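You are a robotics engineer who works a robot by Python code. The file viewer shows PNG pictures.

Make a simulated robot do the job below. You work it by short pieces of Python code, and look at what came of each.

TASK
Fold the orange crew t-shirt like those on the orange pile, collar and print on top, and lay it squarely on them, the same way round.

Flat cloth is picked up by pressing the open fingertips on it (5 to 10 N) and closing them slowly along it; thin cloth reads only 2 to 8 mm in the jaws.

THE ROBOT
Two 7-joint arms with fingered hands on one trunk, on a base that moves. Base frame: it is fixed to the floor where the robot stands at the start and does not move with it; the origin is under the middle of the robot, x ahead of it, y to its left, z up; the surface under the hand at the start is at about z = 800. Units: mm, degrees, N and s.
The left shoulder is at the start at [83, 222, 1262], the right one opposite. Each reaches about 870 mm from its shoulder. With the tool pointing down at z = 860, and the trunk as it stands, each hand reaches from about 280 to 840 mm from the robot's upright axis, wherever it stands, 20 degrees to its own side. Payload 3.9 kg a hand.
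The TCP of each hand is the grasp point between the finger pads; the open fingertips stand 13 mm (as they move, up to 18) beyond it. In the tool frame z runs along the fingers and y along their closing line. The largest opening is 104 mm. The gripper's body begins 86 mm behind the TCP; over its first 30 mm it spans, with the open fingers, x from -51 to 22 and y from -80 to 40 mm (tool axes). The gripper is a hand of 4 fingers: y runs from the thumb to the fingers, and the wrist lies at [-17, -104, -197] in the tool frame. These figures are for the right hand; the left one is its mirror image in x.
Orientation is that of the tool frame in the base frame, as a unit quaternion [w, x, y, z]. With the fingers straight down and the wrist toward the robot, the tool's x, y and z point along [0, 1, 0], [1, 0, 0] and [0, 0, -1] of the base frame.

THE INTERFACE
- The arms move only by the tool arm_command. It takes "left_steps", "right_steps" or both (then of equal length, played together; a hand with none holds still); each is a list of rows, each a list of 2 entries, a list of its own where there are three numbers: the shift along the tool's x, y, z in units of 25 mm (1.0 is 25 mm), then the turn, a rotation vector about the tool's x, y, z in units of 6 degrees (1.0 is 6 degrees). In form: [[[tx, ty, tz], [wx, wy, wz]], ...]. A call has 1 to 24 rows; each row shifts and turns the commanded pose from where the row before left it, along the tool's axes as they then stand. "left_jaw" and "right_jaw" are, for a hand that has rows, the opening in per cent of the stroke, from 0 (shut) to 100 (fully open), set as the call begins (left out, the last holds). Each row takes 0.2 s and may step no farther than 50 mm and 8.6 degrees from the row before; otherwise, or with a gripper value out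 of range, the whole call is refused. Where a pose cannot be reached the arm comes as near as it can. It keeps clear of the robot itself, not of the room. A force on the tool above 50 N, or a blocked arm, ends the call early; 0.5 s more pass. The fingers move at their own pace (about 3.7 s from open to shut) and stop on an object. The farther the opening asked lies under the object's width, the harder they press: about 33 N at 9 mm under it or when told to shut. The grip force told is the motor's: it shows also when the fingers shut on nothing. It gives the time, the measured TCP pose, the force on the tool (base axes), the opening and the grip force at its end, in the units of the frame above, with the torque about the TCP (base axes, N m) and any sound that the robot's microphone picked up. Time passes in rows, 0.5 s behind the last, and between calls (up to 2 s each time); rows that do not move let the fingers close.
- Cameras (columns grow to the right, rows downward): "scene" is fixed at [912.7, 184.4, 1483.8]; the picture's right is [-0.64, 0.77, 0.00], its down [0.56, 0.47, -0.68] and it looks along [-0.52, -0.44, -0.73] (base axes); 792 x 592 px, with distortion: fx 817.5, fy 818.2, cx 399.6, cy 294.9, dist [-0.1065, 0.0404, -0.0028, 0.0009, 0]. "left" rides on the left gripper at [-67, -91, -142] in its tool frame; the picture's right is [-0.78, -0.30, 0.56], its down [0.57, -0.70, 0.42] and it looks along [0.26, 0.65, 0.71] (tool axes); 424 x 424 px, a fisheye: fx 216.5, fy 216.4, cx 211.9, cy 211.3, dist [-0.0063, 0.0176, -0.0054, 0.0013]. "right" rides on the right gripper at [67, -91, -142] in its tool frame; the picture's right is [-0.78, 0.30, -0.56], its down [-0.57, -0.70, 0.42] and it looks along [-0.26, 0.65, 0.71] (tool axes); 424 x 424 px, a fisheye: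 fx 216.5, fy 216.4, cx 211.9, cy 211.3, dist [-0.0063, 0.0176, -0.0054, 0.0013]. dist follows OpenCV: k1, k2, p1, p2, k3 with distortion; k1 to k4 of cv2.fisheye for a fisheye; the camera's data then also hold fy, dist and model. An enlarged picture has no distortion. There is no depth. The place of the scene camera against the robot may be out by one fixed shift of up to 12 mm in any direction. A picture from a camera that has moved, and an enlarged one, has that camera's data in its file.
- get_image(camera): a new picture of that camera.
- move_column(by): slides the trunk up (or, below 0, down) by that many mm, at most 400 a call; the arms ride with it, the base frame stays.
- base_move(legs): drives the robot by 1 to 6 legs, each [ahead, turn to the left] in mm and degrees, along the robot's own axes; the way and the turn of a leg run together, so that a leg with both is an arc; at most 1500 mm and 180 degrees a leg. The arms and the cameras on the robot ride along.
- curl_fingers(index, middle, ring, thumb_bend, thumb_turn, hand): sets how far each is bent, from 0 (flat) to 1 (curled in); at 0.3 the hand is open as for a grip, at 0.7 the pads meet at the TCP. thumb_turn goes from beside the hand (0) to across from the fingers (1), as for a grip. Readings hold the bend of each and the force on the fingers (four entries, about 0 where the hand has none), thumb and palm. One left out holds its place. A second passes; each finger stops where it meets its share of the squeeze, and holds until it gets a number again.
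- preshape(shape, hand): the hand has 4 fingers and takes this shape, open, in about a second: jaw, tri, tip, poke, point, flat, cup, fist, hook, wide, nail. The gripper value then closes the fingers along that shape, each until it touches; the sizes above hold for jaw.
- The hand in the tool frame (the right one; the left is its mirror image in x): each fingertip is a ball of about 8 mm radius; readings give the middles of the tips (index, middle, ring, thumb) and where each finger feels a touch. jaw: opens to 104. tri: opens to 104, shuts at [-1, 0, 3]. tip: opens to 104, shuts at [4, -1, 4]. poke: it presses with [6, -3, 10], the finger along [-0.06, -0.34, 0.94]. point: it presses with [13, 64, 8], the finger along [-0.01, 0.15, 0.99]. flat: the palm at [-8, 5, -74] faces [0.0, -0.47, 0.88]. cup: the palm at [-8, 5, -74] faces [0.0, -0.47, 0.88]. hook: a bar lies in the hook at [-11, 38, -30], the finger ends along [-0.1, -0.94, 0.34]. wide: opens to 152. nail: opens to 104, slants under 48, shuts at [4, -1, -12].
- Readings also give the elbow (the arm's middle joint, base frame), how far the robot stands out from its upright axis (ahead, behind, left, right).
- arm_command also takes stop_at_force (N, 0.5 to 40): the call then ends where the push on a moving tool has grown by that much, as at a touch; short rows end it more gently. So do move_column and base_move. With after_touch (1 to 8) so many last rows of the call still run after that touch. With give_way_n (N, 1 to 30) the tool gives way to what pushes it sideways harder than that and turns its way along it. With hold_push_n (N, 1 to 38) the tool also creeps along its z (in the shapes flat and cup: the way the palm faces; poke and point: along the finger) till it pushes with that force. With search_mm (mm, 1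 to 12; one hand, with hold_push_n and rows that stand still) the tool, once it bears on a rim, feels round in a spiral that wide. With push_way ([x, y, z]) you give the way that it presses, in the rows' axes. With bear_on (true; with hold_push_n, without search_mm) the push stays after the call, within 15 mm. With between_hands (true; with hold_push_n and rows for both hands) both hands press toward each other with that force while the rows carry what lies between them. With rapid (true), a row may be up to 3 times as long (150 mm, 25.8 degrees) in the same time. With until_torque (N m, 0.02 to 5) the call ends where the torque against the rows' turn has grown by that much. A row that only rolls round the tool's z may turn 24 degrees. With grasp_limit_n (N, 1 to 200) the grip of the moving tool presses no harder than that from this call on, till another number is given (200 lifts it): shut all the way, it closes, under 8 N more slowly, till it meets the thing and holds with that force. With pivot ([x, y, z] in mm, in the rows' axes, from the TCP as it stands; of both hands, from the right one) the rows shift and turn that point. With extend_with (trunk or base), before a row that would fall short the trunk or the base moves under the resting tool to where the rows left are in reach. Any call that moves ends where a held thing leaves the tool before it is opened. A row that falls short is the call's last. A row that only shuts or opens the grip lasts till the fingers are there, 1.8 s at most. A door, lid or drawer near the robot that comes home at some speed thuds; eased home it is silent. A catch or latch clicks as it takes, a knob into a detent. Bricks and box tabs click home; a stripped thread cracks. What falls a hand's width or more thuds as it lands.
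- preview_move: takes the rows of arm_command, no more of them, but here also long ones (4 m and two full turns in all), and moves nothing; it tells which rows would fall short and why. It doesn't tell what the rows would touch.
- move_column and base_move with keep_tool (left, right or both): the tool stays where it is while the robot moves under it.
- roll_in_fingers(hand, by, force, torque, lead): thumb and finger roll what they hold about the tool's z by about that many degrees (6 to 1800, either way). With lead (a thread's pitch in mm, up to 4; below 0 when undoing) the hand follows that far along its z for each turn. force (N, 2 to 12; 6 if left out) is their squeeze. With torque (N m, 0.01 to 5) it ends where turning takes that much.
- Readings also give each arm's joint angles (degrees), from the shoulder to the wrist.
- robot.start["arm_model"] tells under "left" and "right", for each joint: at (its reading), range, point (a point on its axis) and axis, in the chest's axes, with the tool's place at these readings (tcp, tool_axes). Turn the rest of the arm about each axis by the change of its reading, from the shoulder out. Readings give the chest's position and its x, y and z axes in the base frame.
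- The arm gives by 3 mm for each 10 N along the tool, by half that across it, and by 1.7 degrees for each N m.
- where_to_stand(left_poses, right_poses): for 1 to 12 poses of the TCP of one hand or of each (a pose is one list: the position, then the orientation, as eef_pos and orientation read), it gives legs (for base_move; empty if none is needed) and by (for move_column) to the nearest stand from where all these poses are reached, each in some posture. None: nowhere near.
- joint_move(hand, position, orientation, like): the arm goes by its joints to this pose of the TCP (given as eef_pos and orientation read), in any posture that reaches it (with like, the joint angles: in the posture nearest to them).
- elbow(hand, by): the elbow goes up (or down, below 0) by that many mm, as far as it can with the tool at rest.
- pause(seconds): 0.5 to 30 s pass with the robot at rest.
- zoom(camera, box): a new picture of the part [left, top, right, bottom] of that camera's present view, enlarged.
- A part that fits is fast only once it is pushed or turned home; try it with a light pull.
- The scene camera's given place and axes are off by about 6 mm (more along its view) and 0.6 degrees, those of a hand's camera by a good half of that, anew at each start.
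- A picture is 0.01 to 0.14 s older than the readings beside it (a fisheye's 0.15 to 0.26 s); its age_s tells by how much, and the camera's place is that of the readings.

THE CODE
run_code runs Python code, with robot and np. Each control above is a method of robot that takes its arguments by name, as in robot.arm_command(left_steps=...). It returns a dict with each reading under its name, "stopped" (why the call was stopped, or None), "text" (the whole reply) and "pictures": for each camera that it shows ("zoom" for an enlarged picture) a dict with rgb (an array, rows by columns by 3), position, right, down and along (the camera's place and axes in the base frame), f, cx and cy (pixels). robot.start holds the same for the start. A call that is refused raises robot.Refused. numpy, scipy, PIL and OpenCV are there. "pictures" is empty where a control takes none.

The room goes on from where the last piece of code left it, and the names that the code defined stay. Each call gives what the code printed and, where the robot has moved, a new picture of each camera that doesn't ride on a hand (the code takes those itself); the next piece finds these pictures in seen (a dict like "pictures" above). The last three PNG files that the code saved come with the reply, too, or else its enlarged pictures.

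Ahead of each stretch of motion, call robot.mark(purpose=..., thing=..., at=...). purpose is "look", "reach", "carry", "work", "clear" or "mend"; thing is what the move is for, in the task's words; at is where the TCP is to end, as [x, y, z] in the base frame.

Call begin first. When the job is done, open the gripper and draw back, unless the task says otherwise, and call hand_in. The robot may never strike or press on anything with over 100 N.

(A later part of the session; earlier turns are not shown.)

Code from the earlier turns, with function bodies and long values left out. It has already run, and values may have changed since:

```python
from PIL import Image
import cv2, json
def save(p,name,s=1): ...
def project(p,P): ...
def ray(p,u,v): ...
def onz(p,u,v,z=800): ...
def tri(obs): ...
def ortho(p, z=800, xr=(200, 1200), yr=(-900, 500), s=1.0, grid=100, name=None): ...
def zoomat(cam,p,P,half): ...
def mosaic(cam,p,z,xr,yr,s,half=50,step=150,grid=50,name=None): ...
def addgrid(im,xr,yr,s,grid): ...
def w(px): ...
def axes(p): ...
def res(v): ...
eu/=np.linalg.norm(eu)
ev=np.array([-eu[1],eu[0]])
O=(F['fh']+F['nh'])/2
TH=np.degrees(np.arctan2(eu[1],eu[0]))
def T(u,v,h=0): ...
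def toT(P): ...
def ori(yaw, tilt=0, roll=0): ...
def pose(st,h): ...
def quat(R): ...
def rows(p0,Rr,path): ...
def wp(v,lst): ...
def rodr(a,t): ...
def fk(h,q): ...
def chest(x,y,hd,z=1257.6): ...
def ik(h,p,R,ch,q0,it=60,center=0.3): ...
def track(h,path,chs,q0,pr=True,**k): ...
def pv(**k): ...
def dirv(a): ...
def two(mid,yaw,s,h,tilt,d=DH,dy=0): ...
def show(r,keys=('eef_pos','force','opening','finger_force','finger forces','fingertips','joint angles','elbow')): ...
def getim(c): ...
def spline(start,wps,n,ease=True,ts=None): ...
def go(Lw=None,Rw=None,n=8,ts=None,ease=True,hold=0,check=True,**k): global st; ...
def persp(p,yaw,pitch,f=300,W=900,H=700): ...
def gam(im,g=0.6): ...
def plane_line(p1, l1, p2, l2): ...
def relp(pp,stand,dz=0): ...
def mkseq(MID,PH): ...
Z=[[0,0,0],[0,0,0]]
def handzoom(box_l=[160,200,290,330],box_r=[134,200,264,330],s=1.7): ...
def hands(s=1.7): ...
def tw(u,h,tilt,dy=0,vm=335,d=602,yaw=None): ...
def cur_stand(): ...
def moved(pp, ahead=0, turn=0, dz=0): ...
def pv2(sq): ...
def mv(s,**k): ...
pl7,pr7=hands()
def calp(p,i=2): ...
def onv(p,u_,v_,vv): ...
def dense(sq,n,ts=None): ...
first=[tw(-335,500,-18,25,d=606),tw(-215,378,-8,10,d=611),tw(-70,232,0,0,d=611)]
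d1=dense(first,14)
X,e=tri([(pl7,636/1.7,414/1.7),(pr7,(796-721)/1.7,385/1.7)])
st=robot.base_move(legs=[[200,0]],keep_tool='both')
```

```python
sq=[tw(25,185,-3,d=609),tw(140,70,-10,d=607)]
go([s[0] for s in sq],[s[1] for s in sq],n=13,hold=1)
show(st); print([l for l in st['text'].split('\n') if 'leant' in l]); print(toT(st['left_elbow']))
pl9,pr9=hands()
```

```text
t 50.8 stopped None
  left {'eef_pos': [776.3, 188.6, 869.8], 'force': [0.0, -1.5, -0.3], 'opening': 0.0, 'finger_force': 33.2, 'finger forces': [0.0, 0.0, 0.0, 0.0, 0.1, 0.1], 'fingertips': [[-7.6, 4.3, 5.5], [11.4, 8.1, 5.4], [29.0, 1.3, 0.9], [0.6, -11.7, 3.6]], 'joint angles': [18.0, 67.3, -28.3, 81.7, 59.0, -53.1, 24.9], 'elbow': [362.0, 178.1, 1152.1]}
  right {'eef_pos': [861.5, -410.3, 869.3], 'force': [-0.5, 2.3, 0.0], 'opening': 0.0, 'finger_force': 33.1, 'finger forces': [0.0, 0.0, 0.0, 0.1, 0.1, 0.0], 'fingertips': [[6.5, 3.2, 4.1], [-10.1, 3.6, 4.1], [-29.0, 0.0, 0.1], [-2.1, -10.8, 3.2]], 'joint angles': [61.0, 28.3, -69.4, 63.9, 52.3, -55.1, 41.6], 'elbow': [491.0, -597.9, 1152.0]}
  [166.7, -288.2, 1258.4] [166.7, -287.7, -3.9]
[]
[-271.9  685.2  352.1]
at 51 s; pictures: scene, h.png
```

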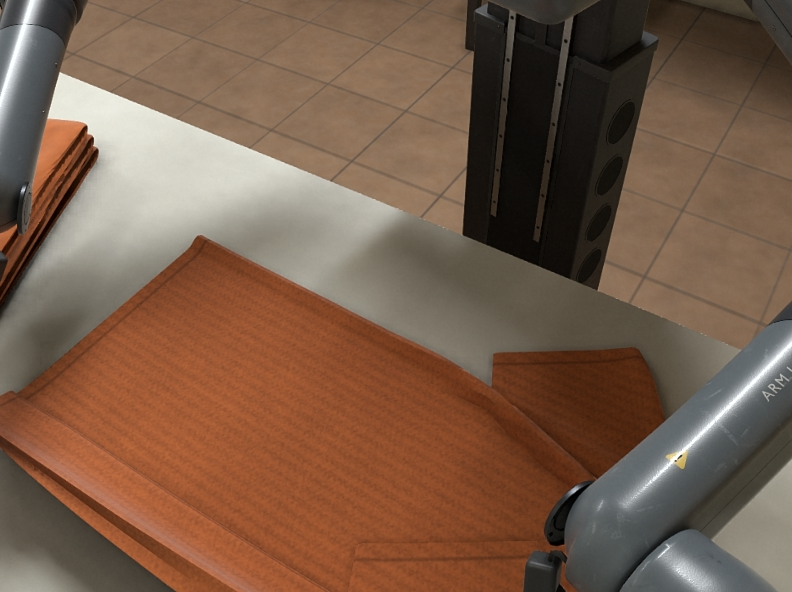

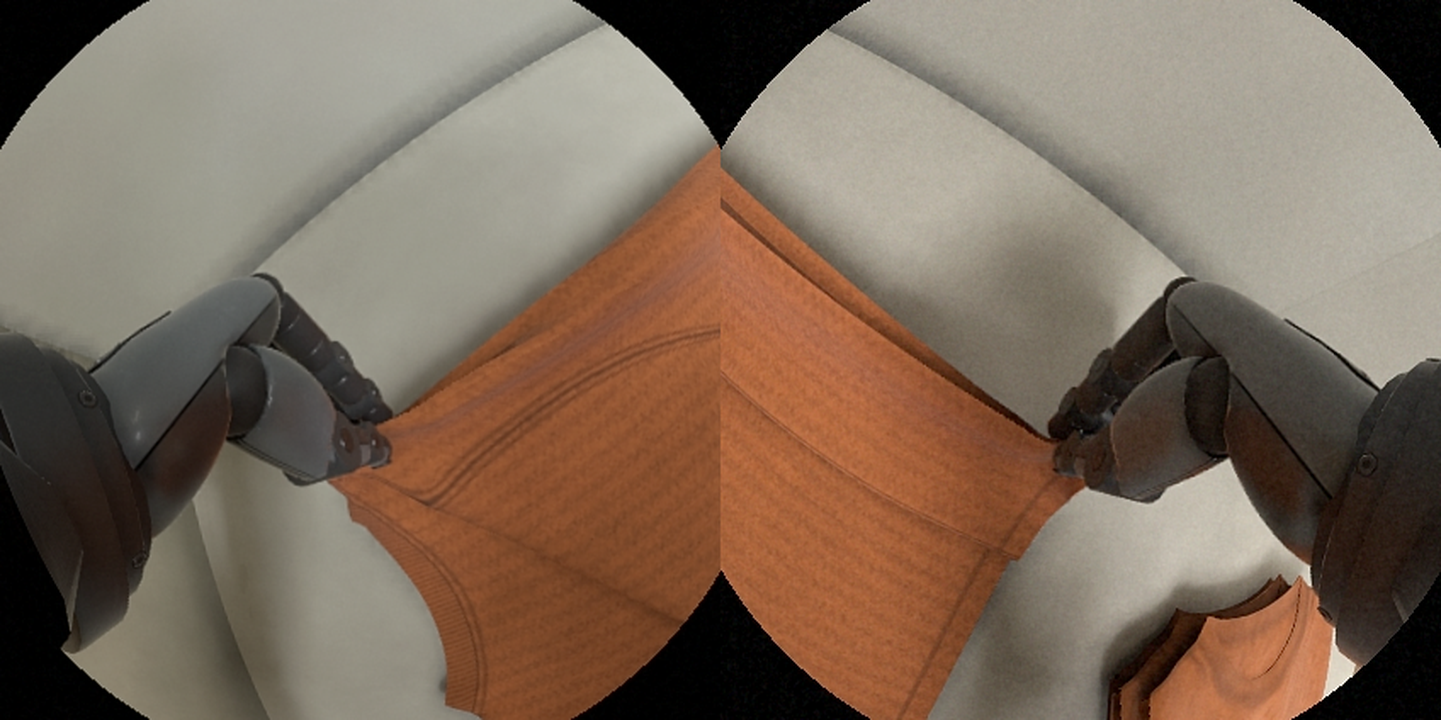

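```python
def tgrid(ur,vr,s,h):
    us=np.arange(ur[1],ur[0],-1/s); vs=np.arange(vr[1],vr[0],-1/s); V,U=np.meshgrid(vs,us)
    return np.stack([O[0]+U*eu[0]+V*ev[0],O[1]+U*eu[1]+V*ev[1],np.full_like(U,800+h)],-1)
HCAL={}
def calany(p,cam):
    if cam=='scene': return calp(p,2)
    return p
def tmos(cam,ur=(-400,250),vr=(-80,780),s=1.4,h=3,half=None,name=None,g=0.8,grid=50,P=None):
    p=getim(cam); half=half or (110 if cam=='scene' else 60)
    if P is None: P=tgrid(ur,vr,s,h)
    uv=project(calany(p,cam),P).astype(np.float32); H,W=p['rgb'].shape[:2]
    out=cv2.remap(np.ascontiguousarray(p['rgb']),uv[...,0],uv[...,1],cv2.INTER_CUBIC); ref=out.copy(); best=np.full(out.shape[:2],1e9)
    ok=(uv[...,0]>0)&(uv[...,0]<W)&(uv[...,1]>0)&(uv[...,1]<H)
    if cam!='scene': ok&=np.hypot(uv[...,0]-212,uv[...,1]-212)<235
    u0,u1,v0,v1=uv[ok][:,0].min(),uv[ok][:,0].max(),uv[ok][:,1].min(),uv[ok][:,1].max()
    for u in np.linspace(u0+half*.6,u1-half*.6,max(1,int(np.ceil((u1-u0)/(1.4*half))))):
        for v_ in np.linspace(v0+half*.6,v1-half*.6,max(1,int(np.ceil((v1-v0)/(1.4*half))))):
            if not (ok&(abs(uv[...,0]-u)<half*.7)&(abs(uv[...,1]-v_)<half*.7)).any(): continue
            uu=min(max(u,half),W-half); vv=min(max(v_,half),H-half)
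            q=robot.zoom(camera=cam,box=[int(uu-half),int(vv-half),int(uu+half),int(vv+half)])['pictures']['zoom']
            w_=project(calany(q,cam),P).astype(np.float32); h2,w2=q['rgb'].shape[:2]
            d=np.maximum(abs(w_[...,0]/w2-.5),abs(w_[...,1]/h2-.5)); m=(d<0.495)&(d<best)
            if not m.any(): continue
            im=cv2.remap(np.ascontiguousarray(q['rgb']),w_[...,0],w_[...,1],cv2.INTER_LINEAR).astype(float)
            mm=m&ok
            if mm.sum()>50: im*=ref[mm].mean()/max(im[mm].mean(),1)
            out[m]=np.clip(im[m],0,255); best[m]=d[m]
    out=addgrid(gam(out,g),ur,vr,s,grid)
    if name: Image.fromarray(out).save(name)
    return p
tmos('scene',name='a.png')
zz=robot.zoom(camera='scene',box=[400,310,680,520])['pictures']['zoom']; Image.fromarray(gam(zz['rgb'],.7)).save('z1.png')
zz=robot.zoom(camera='scene',box=[0,210,330,460])['pictures']['zoom']; Image.fromarray(gam(zz['rgb'],.7)).save('z2.png')
```

```text
at 51 s; pictures: a.png, z1.png, z2.png
```

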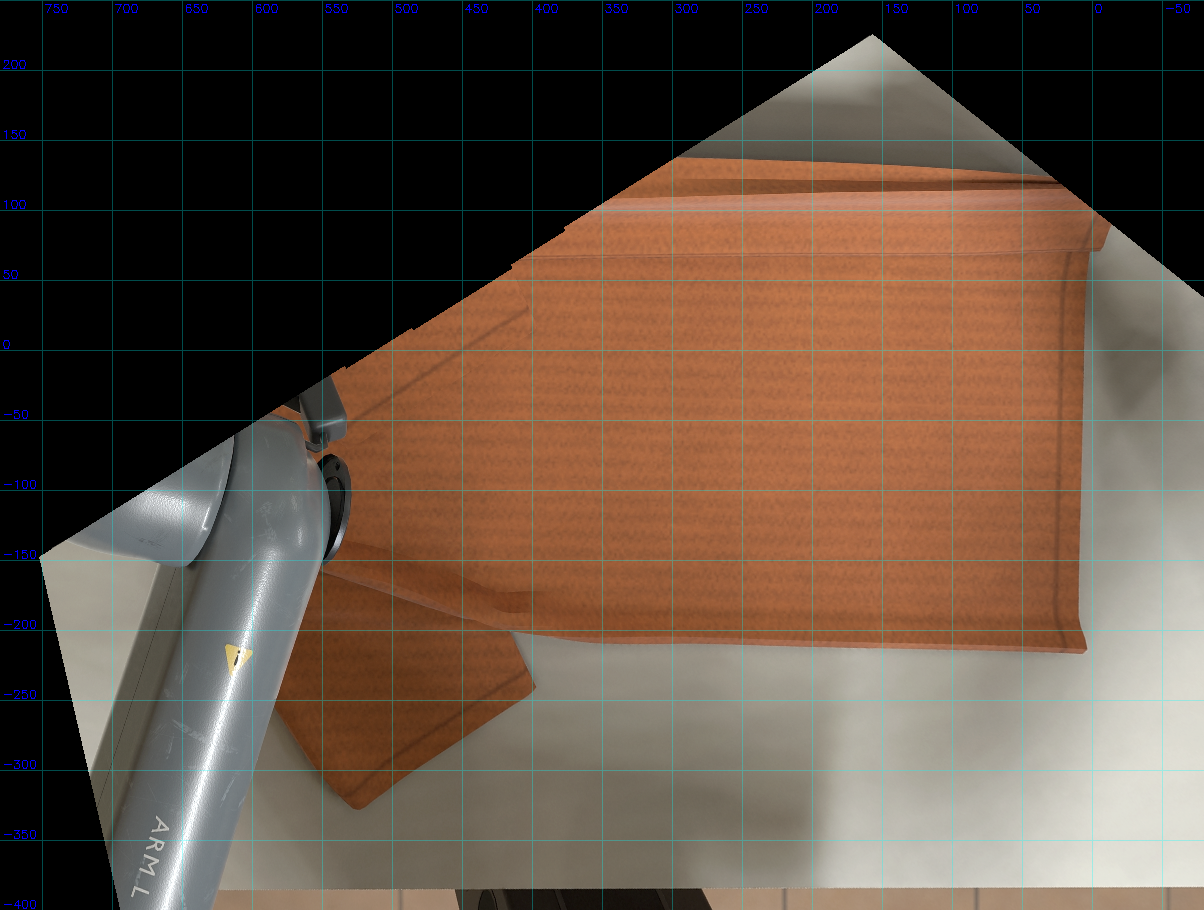

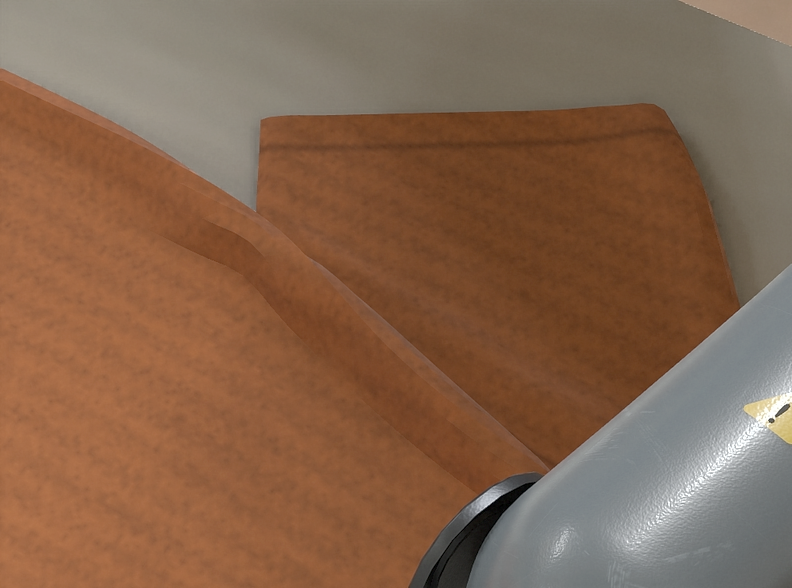

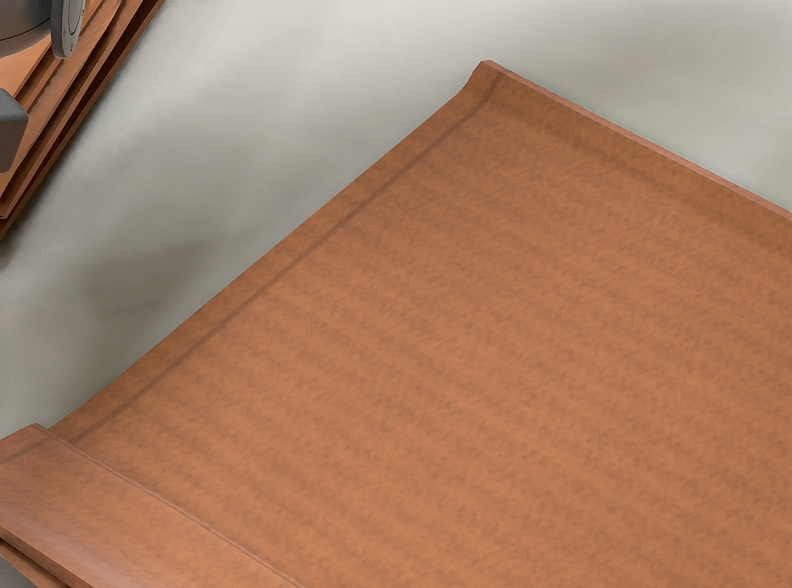

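```python
s_=tw(160,27,-12,d=600)
go([s_[0]],[s_[1]],n=5)
robot.mark(purpose='clear',thing='orange crew t-shirt, first side fold',at=list(map(float,tw(165,110,-5)[0][0])))
st=robot.arm_command(left_steps=[Z]*4,right_steps=[Z]*4,left_jaw=36,right_jaw=36)
show(st)
pl9,pr9=hands(); handzoom()
```

```text
t 54.8 stopped None
  left {'eef_pos': [797.1, 190.0, 827.3], 'force': [0.3, 0.1, -0.1], 'opening': 37.5, 'finger_force': 0.1, 'finger forces': [0.0, 0.0, 0.1, 0.0, 0.2, 0.1], 'fingertips': [[-8.3, 27.0, 4.0], [11.1, 27.5, 4.6], [32.1, 27.5, -0.2], [-0.3, -28.1, 3.3]], 'joint angles': [25.0, 59.3, -32.5, 68.0, 59.1, -51.0, 18.2], 'elbow': [395.0, 150.0, 1128.9]}
  right {'eef_pos': [880.7, -405.6, 827.5], 'force': [-0.1, 0.1, 0.6], 'opening': 38.1, 'finger_force': 0.0, 'finger forces': [0.1, 0.1, 0.0, 0.1, 0.0, 0.0], 'fingertips': [[9.2, 26.8, 4.0], [-11.9, 27.0, 4.0], [-31.9, 26.2, 1.1], [0.4, -27.9, 2.3]], 'joint angles': [63.8, 15.3, -70.7, 40.3, 58.4, -49.3, 31.3], 'elbow': [501.0, -531.3, 1145.0]}
  [166.5, -288.2, 1258.4] [166.7, -287.7, -3.9]
at 55 s; pictures: scene, h.png, hz.png
```

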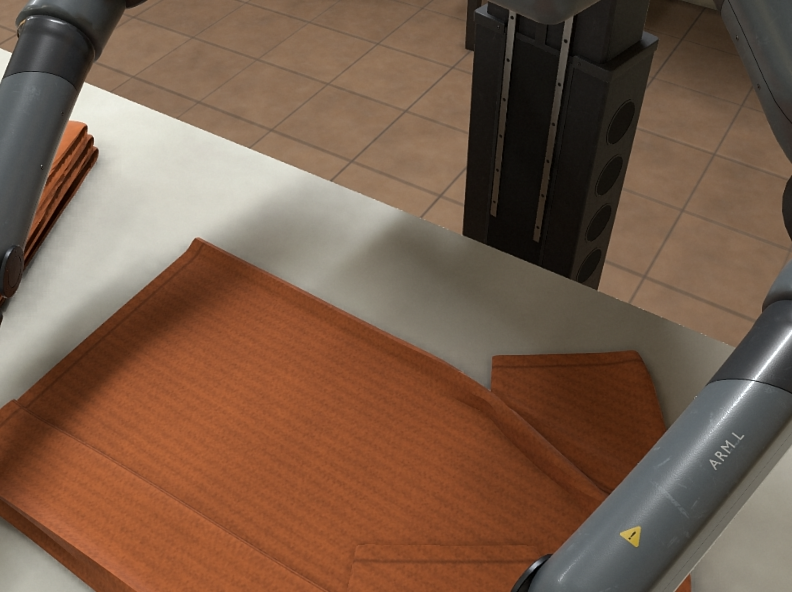

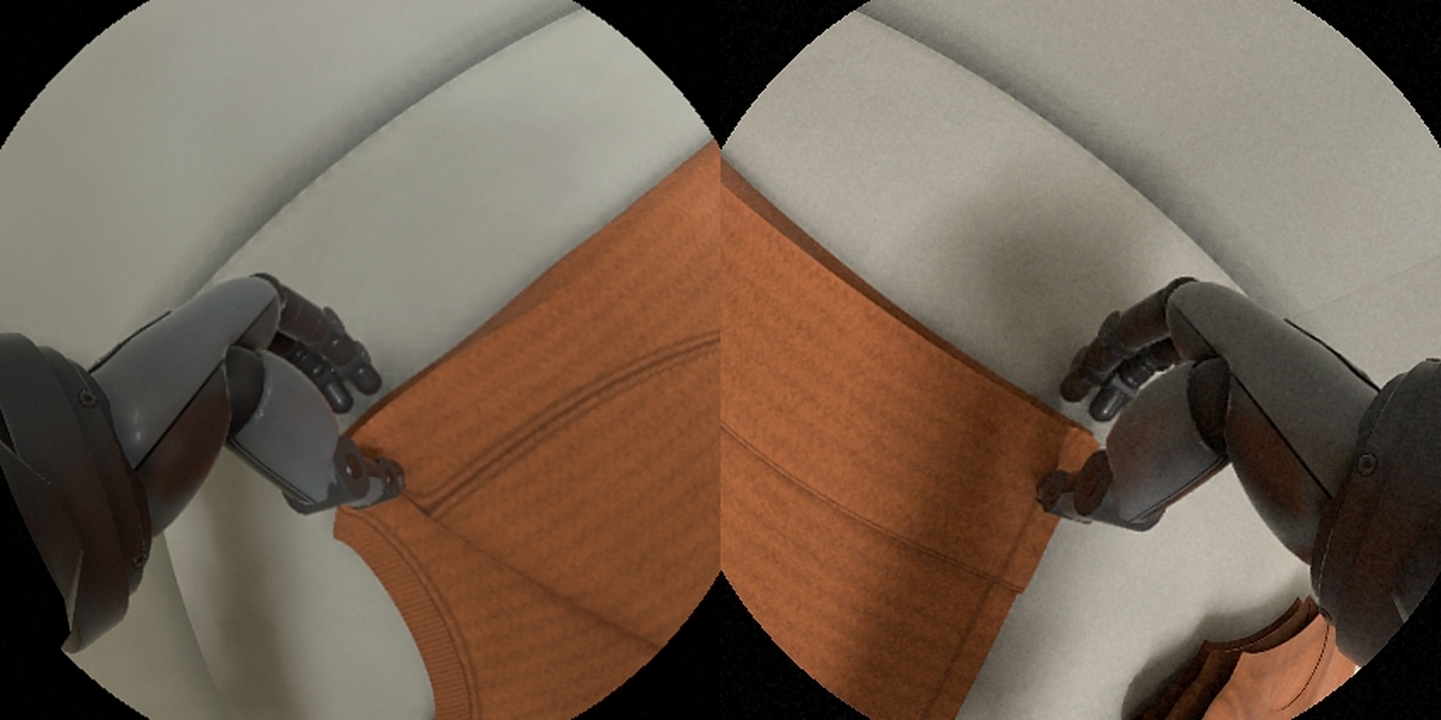

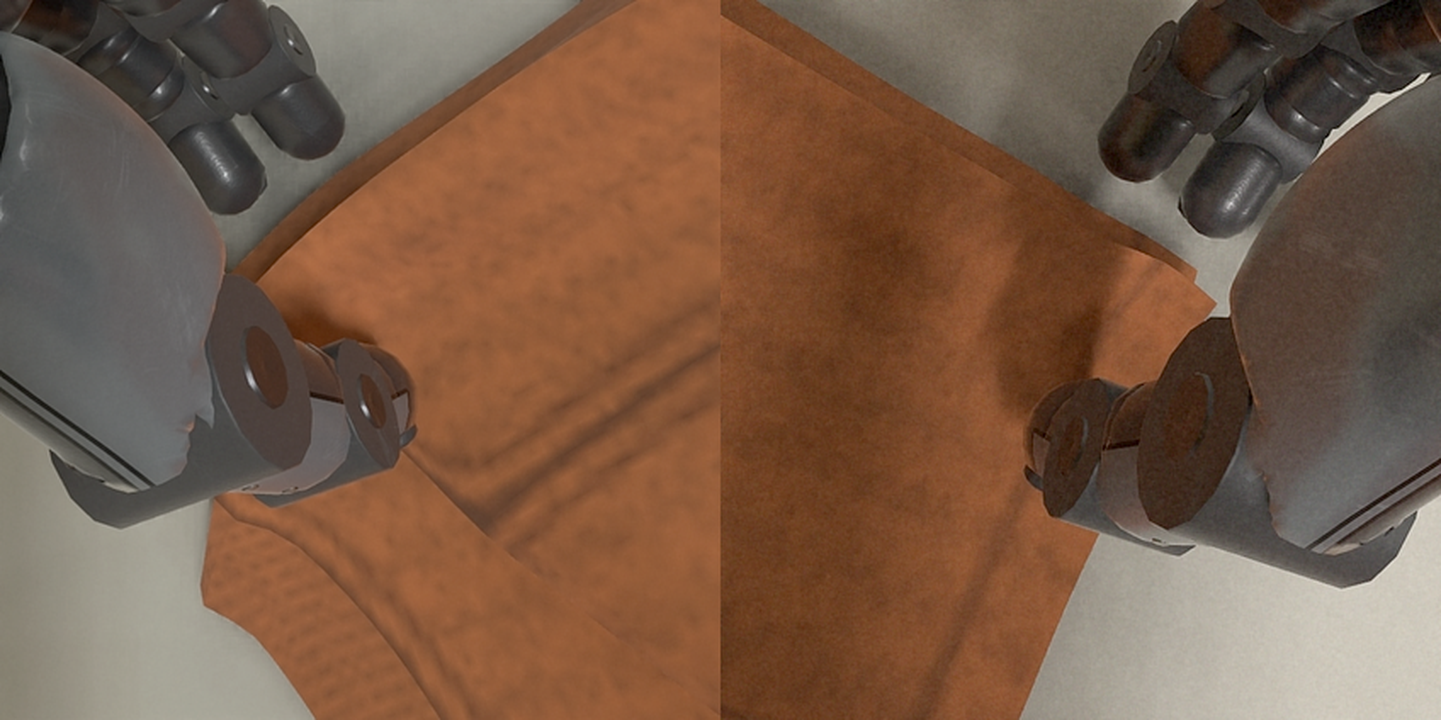

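```python
robot.mark(purpose='reach',thing='orange crew t-shirt, near sleeve and hem corner',at=list(map(float,T(-295,505,15))))
Lw=[(T(150,632,90),ori(TH,-8)),(T(-120,555,170),ori(TH-10,0))]; Rw=[(T(150,35,90),ori(TH,-8)),(T(-70,35,170),ori(TH,0))]
go(Lw,Rw,n=12,ts=[0,.25,1],hold=1,left_jaw=32,right_jaw=32)
show(st); print([l for l in st['text'].split('\n') if 'leant' in l]); print(toT(st['left_elbow']))
tmos('scene',name='a.png'); pl10=tmos('left',name='b.png'); pr10=tmos('right',name='c.png')
```

```text
Traceback (most recent call last):
  File "code36", line 4, in <module>
    go(Lw,Rw,n=12,ts=[0,.25,1],hold=1,left_jaw=32,right_jaw=32)
    ~~^^^^^^^^^^^^^^^^^^^^^^^^^^^^^^^^^^^^^^^^^^^^^^^^^^^^^^^^^
  File "code13", line 25, in go
    st=robot.arm_command(**a,**k); return st
Refused: row 9 steps farther than a row can; nothing moved
at 55 s; pictures: scene
```

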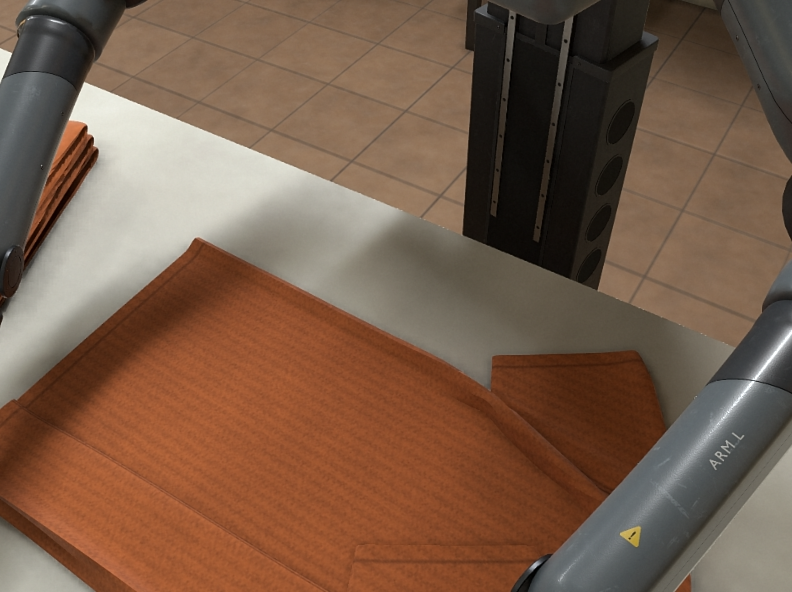

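```python
go(Lw,Rw,n=15,ts=[0,.22,1],hold=1,left_jaw=32,right_jaw=32)
show(st); print([l for l in st['text'].split('\n') if 'leant' in l]); print(toT(st['left_elbow']))
tmos('scene',name='a.png'); pl10=tmos('left',name='b.png'); pr10=tmos('right',name='c.png')
```

```text
t 59.0 stopped None
  left {'eef_pos': [531.1, 68.4, 971.4], 'force': [0.5, 0.2, -0.1], 'opening': 33.3, 'finger_force': 0.0, 'finger forces': [0.1, 0.0, 0.1, 0.1, 0.0, 0.0], 'fingertips': [[-9.5, 23.8, 4.1], [11.2, 24.6, 4.0], [32.4, 24.8, -0.5], [0.1, -26.0, 2.9]], 'joint angles': [37.7, 136.2, -95.5, 143.5, -19.0, -12.6, 117.4], 'elbow': [208.9, 161.0, 1426.0]}
  right {'eef_pos': [652.6, -437.6, 969.1], 'force': [-0.3, 0.5, 0.2], 'opening': 33.9, 'finger_force': 0.1, 'finger forces': [0.0, 0.0, 0.0, 0.1, 0.0, 0.0], 'fingertips': [[8.8, 24.8, 3.9], [-11.0, 23.8, 4.4], [-31.8, 25.2, 0.3], [0.0, -24.3, 2.7]], 'joint angles': [41.5, 67.3, -64.0, 133.9, 29.2, -67.9, 71.4], 'elbow': [363.1, -763.9, 1183.9]}
  [166.4, -288.3, 1257.8] [166.7, -287.7, -3.9]
[]
[-425.8  689.8  626. ]
at 59 s; pictures: scene, a.png, b.png, c.png
```

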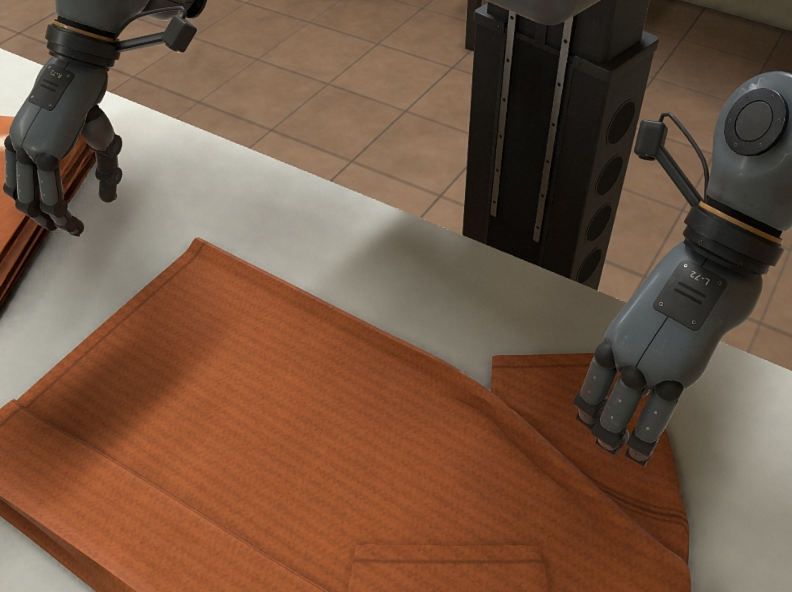

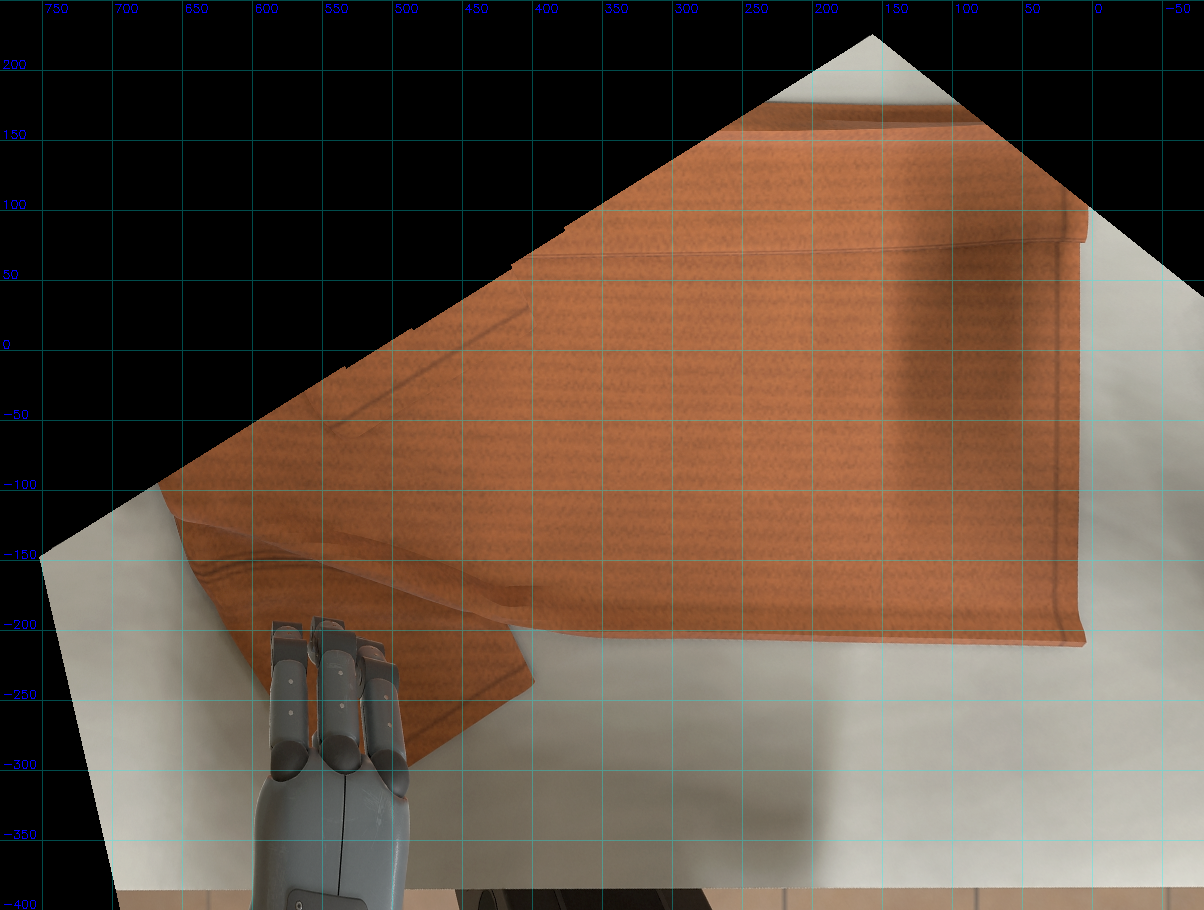

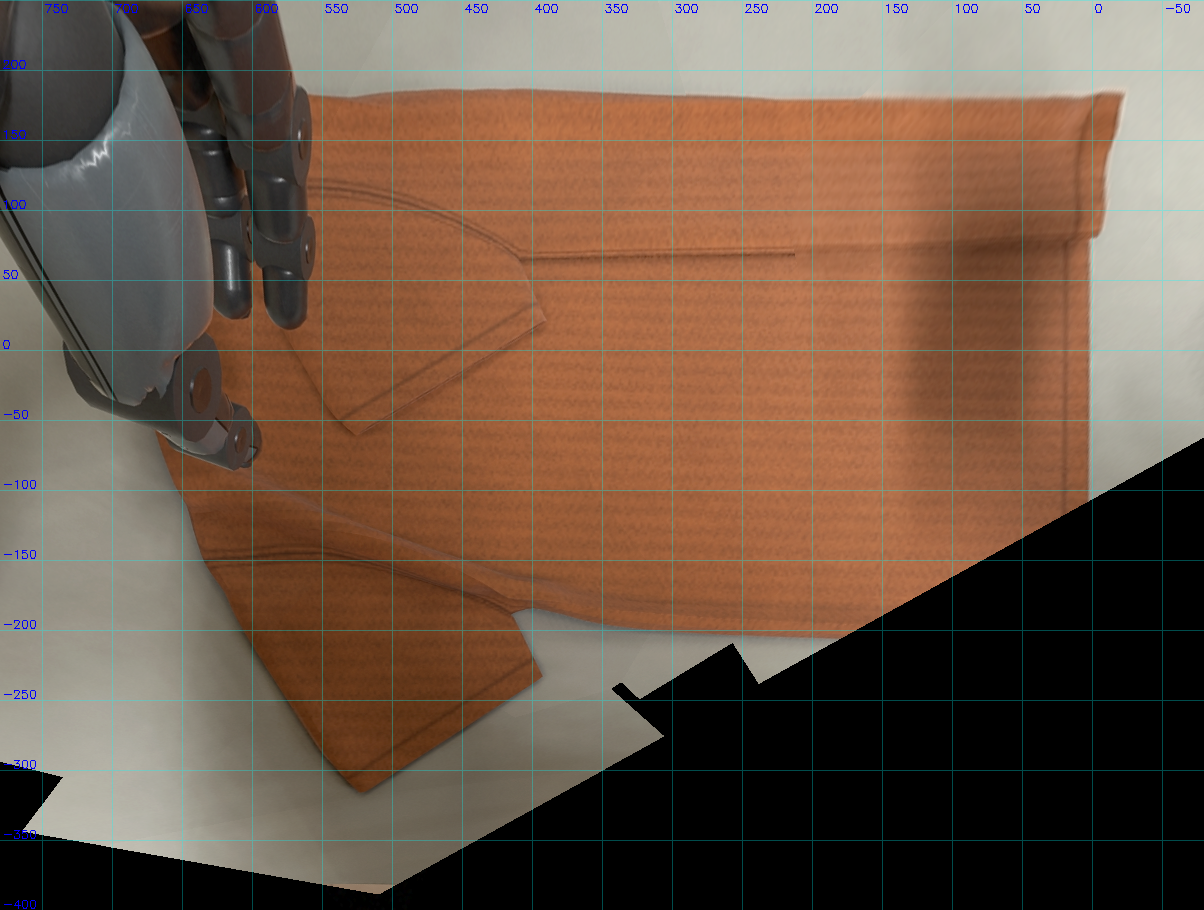

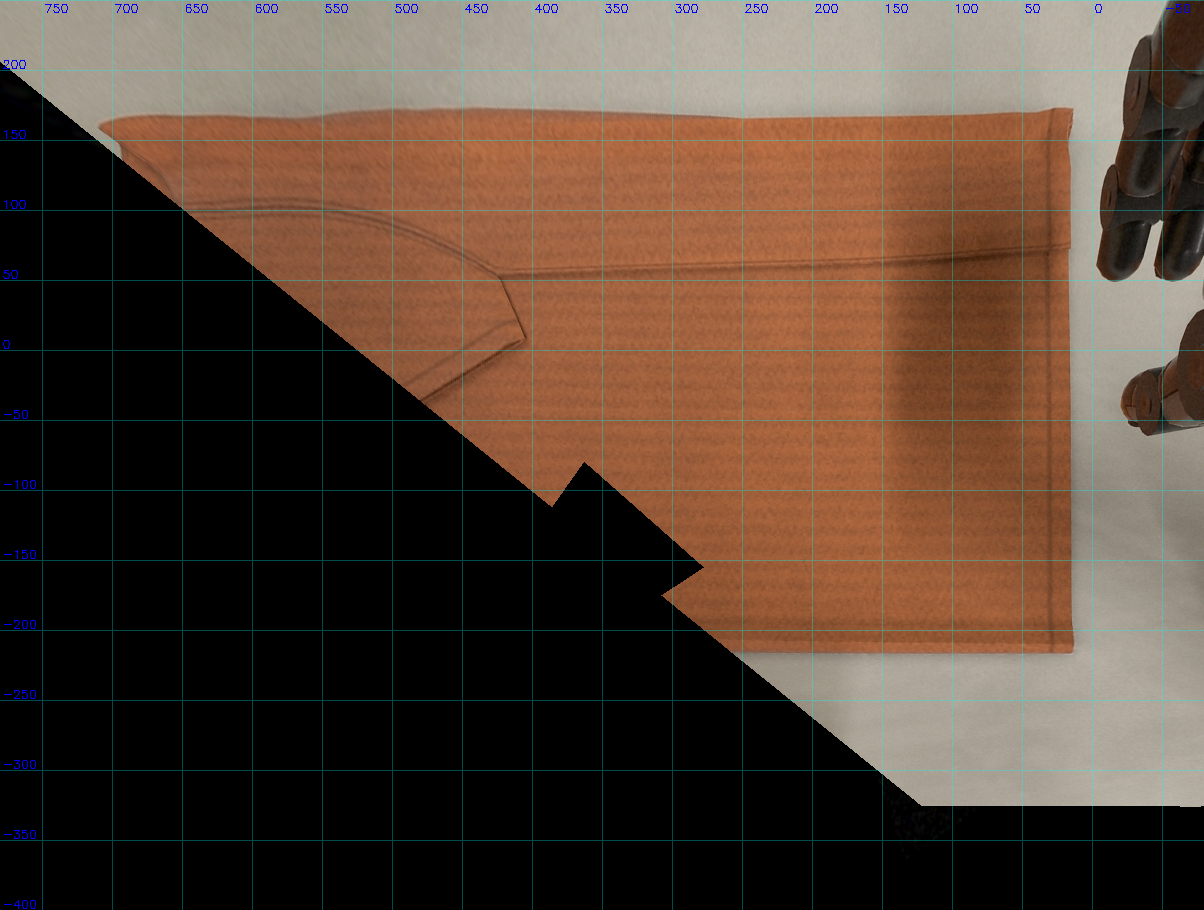

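```python
def pathB(yl=0,yr=0,n=6,xl=(-290,108),xr=(-183,-12),hl=175,hr=80):
    out=[]
    for a in np.linspace(0,np.pi,n+1):
        c=(1-np.cos(a))/2
        out.append(((T(xl[0]+(xl[1]-xl[0])*c,520,16+14*c+hl*np.sin(a)),ori(TH+yl,-8*c)),(T(xr[0]+(xr[1]-xr[0])*c,36,16+12*c+hr*np.sin(a)),ori(TH+yr,-8*c))))
    return out
curL,curR=pose(st,'left'),pose(st,'right')
for ah,dz in [(0,0),(0,120),(0,200),(-80,0),(-130,0),(-80,100)]:
    for yl in (0,-25):
        sq=[(curL,curR)]+[mv(s,ahead=ah,dz=dz) for s in [((T(-260,525,80),ori(TH+yl)),(T(-170,36,80),ori(TH)))]+pathB(yl,0,10)]
        print(ah,dz,yl,[t[:120] for t in pv2(sq)])
```

```text
0 0 0 ['left hand would fall short: row 2, 5, 6, 7, 8, 9, 10, 12, 13 (row 2: joint 4, 7 at its end (1 is at the shoulder); short']
0 0 -25 ['left hand would fall short: row 6, 12, 13 (row 6: joint 4 at its end (1 is at the shoulder); short by 51.0 mm and 0.0 de']
0 120 0 ['every row is in reach']
0 120 -25 ['every row is in reach']
0 200 0 ['every row is in reach']
0 200 -25 ['every row is in reach']
-80 0 0 ['left hand would fall short: row 5, 6, 7, 11, 12, 13 (row 5: joint 2, 4 at its end (1 is at the shoulder); short by 28.0 ']
-80 0 -25 ['left hand would fall short: row 11, 12, 13 (row 11: joint 1, 2 at its end (1 is at the shoulder); short by 37.0 mm and 0']
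-130 0 0 ['left hand would fall short: row 10, 11, 12, 13 (row 10: joint 1, 2 at its end (1 is at the shoulder); short by 9.0 mm an']
-130 0 -25 ['every row is in reach']
-80 100 0 ['every row is in reach']
-80 100 -25 ['every row is in reach']
at 59 s; pictures: scene
```

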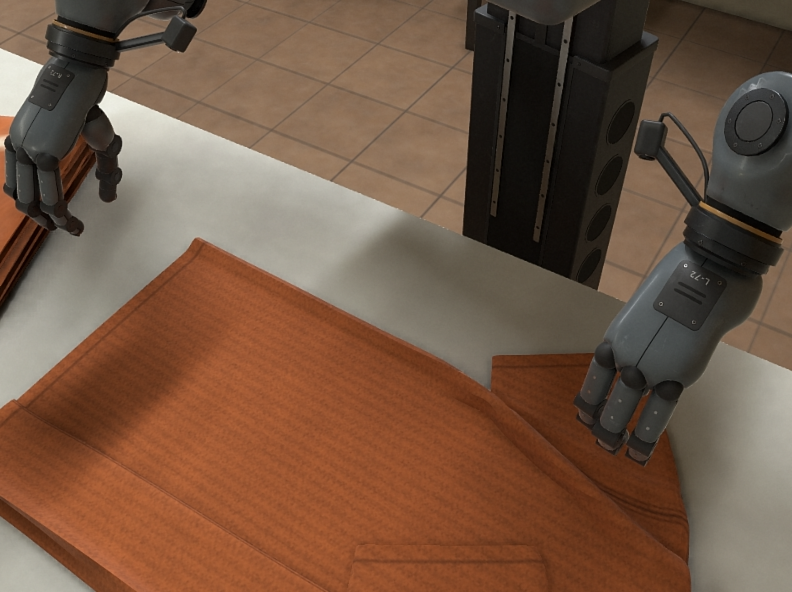

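```python
st=robot.move_column(by=150,keep_tool='both')
show(st,('eef_pos','joint angles','elbow'))
go([(T(-250,528,100),ori(TH-10)),(T(-289,520,32),ori(TH-10))],[(T(-160,38,100),ori(TH)),(T(-182,38,32),ori(TH))],n=10)
show(st); print([l for l in st['text'].split('\n') if 'leant' in l]); print(toT(st['left_elbow']))
pl11,pr11=hands()
```

```text
t 61.6 stopped None
  left {'eef_pos': [531.7, 68.8, 970.3], 'joint angles': [39.9, 105.6, -109.9, 121.2, -42.6, -26.2, 138.8], 'elbow': [300.9, 210.7, 1462.9]}
  right {'eef_pos': [653.1, -437.0, 968.4], 'joint angles': [32.0, 56.0, -74.2, 114.4, 8.6, -55.1, 75.9], 'elbow': [352.2, -735.9, 1263.0]}
  [166.4, -288.1, 1405.6] [166.7, -287.7, -3.9]
t 64.2 stopped None
  left {'eef_pos': [367.7, 13.6, 832.2], 'force': [0.6, 0.1, -0.1], 'opening': 33.3, 'finger_force': 0.2, 'finger forces': [0.0, 0.0, 0.1, 0.0, 0.0, 0.0], 'fingertips': [[-9.5, 23.8, 4.1], [11.2, 24.6, 4.0], [32.4, 24.8, -0.5], [0.1, -26.0, 2.9]], 'joint angles': [20.0, 77.0, -118.3, 105.6, -57.5, -56.1, 150.3], 'elbow': [322.0, 199.1, 1323.8]}
  right {'eef_pos': [541.6, -450.4, 832.9], 'force': [-0.3, 0.2, 0.2], 'opening': 33.9, 'finger_force': 0.0, 'finger forces': [0.0, 0.1, 0.0, 0.0, 0.1, 0.0], 'fingertips': [[8.8, 24.8, 3.9], [-11.0, 23.8, 4.4], [-31.8, 25.2, 0.3], [0.0, -24.3, 2.7]], 'joint angles': [12.5, 50.9, -78.0, 100.7, -21.4, -43.6, 90.1], 'elbow': [271.9, -722.7, 1211.0]}
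  [166.2, -288.0, 1408.3] [166.7, -287.7, -3.9]
[]
[-308.5  711.6  523.8]
at 64 s; pictures: scene, h.png
```

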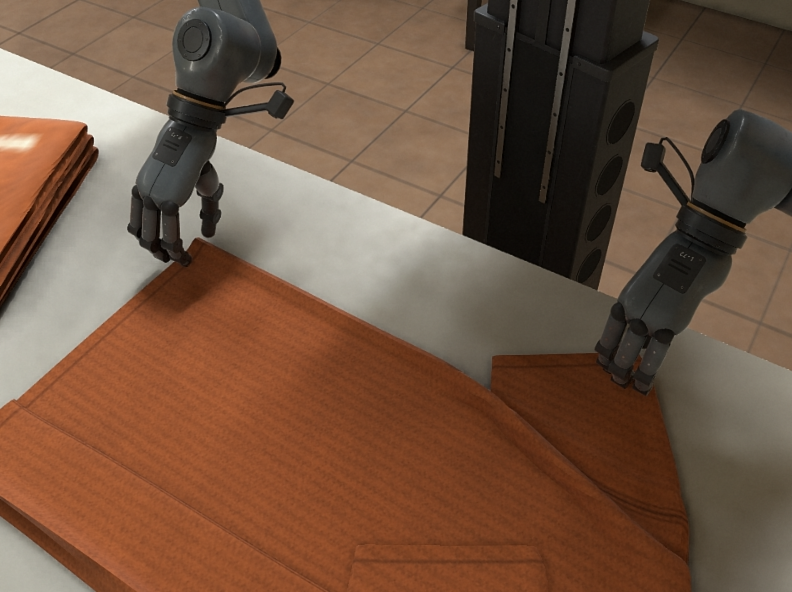

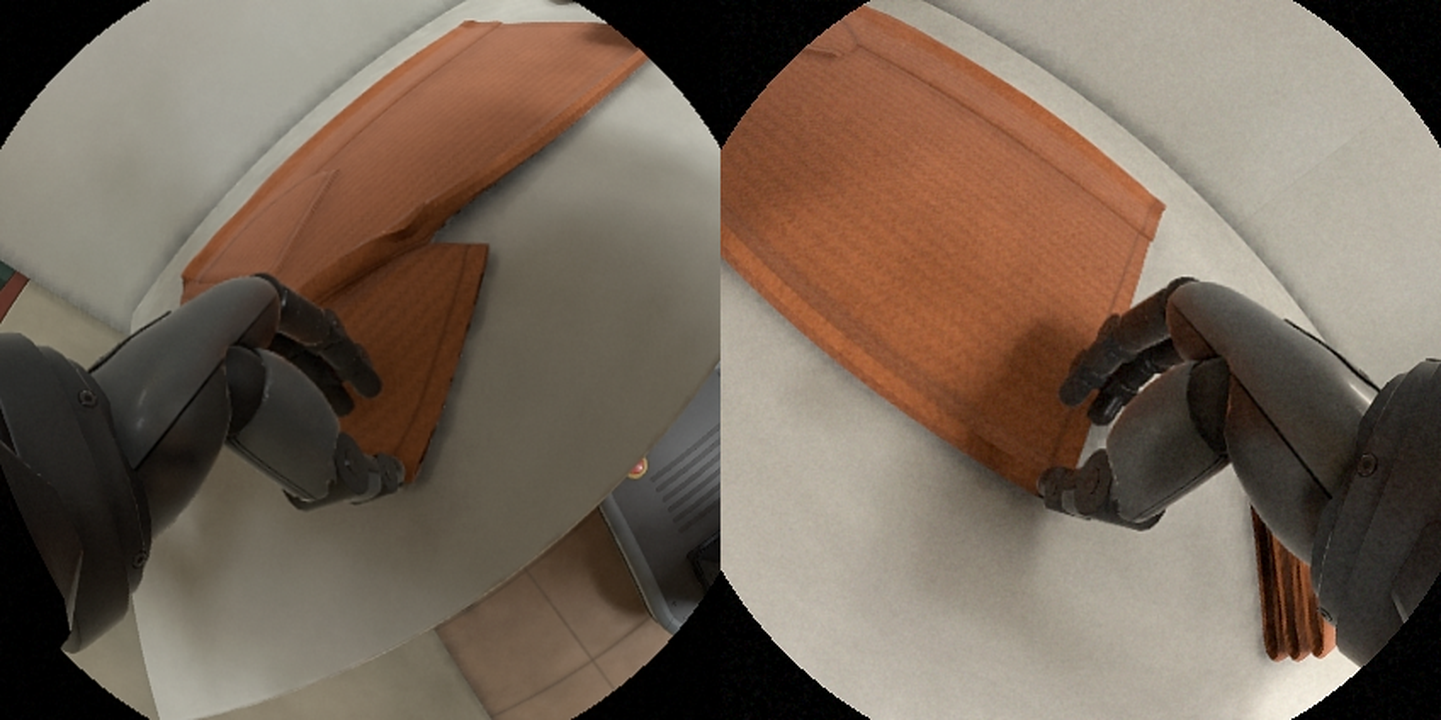

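```python
def tipsT():
    for h in ('left','right'):
        P,R=pose(st,h); print(h,[toT(t) for t in P+R.apply(np.array(st[h+'_fingertips']))])
tipsT()
for px in [(410,484),(489,244),(435,425)]: print('L',toT(onz(pl11,px[0]/1.7,px[1]/1.7,803)))
for px in [(1040,495),(900,400),(1079,465),(1135,300)]: print('R',toT(onz(pr11,(px[0]-721)/1.7,px[1]/1.7,803)))
handzoom()
print(pv2([(curL:=pose(st,'left'),curR:=pose(st,'right'))]+pathB(-10,0,12)))
```

```text
left [array([-267.6,  508. ,   28.2]), array([-263.1,  528.2,   28.3]), array([-259.1,  549. ,   32.9]), array([-314.8,  526.3,   29.2])]
right [array([-157.4,   46.6,   29. ]), array([-158.4,   26.8,   28.5]), array([-157. ,    6. ,   32.6]), array([-206.5,   37.7,   30.2])]
L [-315.7  523.3    3. ]
L [-233.   392.5    3. ]
L [-299.1  494.1    3. ]
R [-211.3   31.8    3. ]
R [-208.3  117.5    3. ]
R [-183.8   16.3    3. ]
R [-26.2  16.2   3. ]
['every row is in reach']
at 64 s; pictures: scene, hz.png
```

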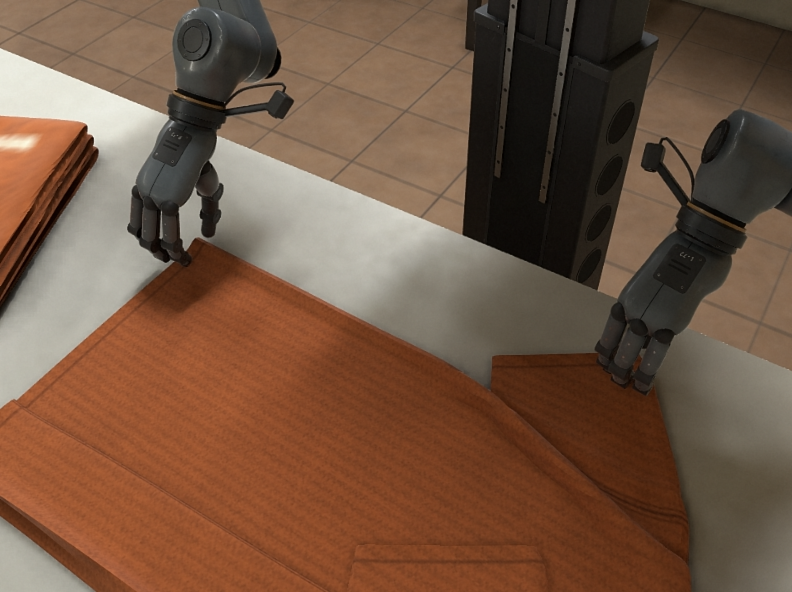

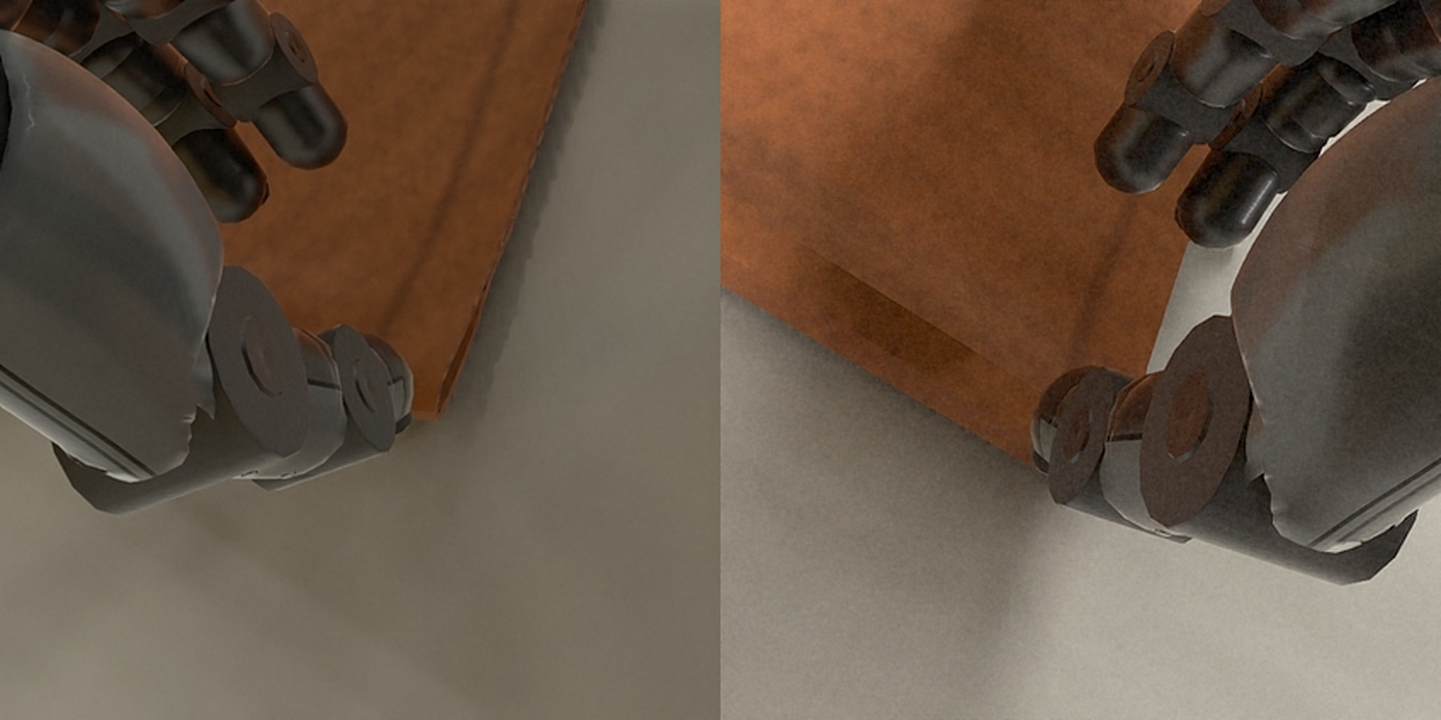

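```python
go([(T(-281,521,20),ori(TH-10))],[(T(-177,41,21),ori(TH))],n=2,ease=False)
st=robot.arm_command(left_steps=[Z]*5,right_steps=[Z]*5,hold_push_n=7)
show(st,('eef_pos','force')); tipsT()
robot.mark(purpose='work',thing='orange crew t-shirt, pinch the second side',at=st['left_eef_pos'])
st=robot.arm_command(left_steps=[Z]*8,right_steps=[Z]*8,hold_push_n=7,left_jaw=0,right_jaw=0)
show(st,('eef_pos','force','opening','finger_force')); tipsT()
pl11,pr11=hands(); handzoom()
```

```text
t 67.2 stopped None
  left {'eef_pos': [376.0, 13.3, 814.5], 'force': [0.3, 0.4, 7.6]}
  right {'eef_pos': [547.0, -446.9, 815.6], 'force': [-0.4, -0.3, 7.9]}
  [164.8, -288.3, 1408.3] [166.7, -287.7, -3.9]
left [array([-259.3,  506.7,   10.4]), array([-255.7,  527.2,   10.5]), array([-251.1,  547.8,   15.1]), array([-306.7,  524.7,   11.6])]
right [array([-151.5,   49.3,   12. ]), array([-152.5,   29.5,   11.4]), array([-151.1,    8.7,   15.5]), array([-202.6,   41.4,   12.7])]
t 70.6 stopped None
  left {'eef_pos': [377.1, 13.4, 814.5], 'force': [1.1, -0.2, 8.1], 'opening': 0.0, 'finger_force': 32.7}
  right {'eef_pos': [546.8, -446.4, 816.4], 'force': [-0.1, 1.3, 6.7], 'opening': 0.0, 'finger_force': 32.7}
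  [165.3, -288.5, 1408.3] [166.7, -287.7, -3.9]
left [array([-276.7,  512.9,   10.8]), array([-273.6,  530.2,   10. ]), array([-273.6,  548.9,   15.2]), array([-287.4,  523.4,   11.3])]
right [array([-172.2,   47.5,   11.2]), array([-168.6,   30.5,   11.3]), array([-177. ,   11.9,   15.3]), array([-185.2,   38.9,   12.7])]
at 72 s; pictures: scene, h.png, hz.png
```

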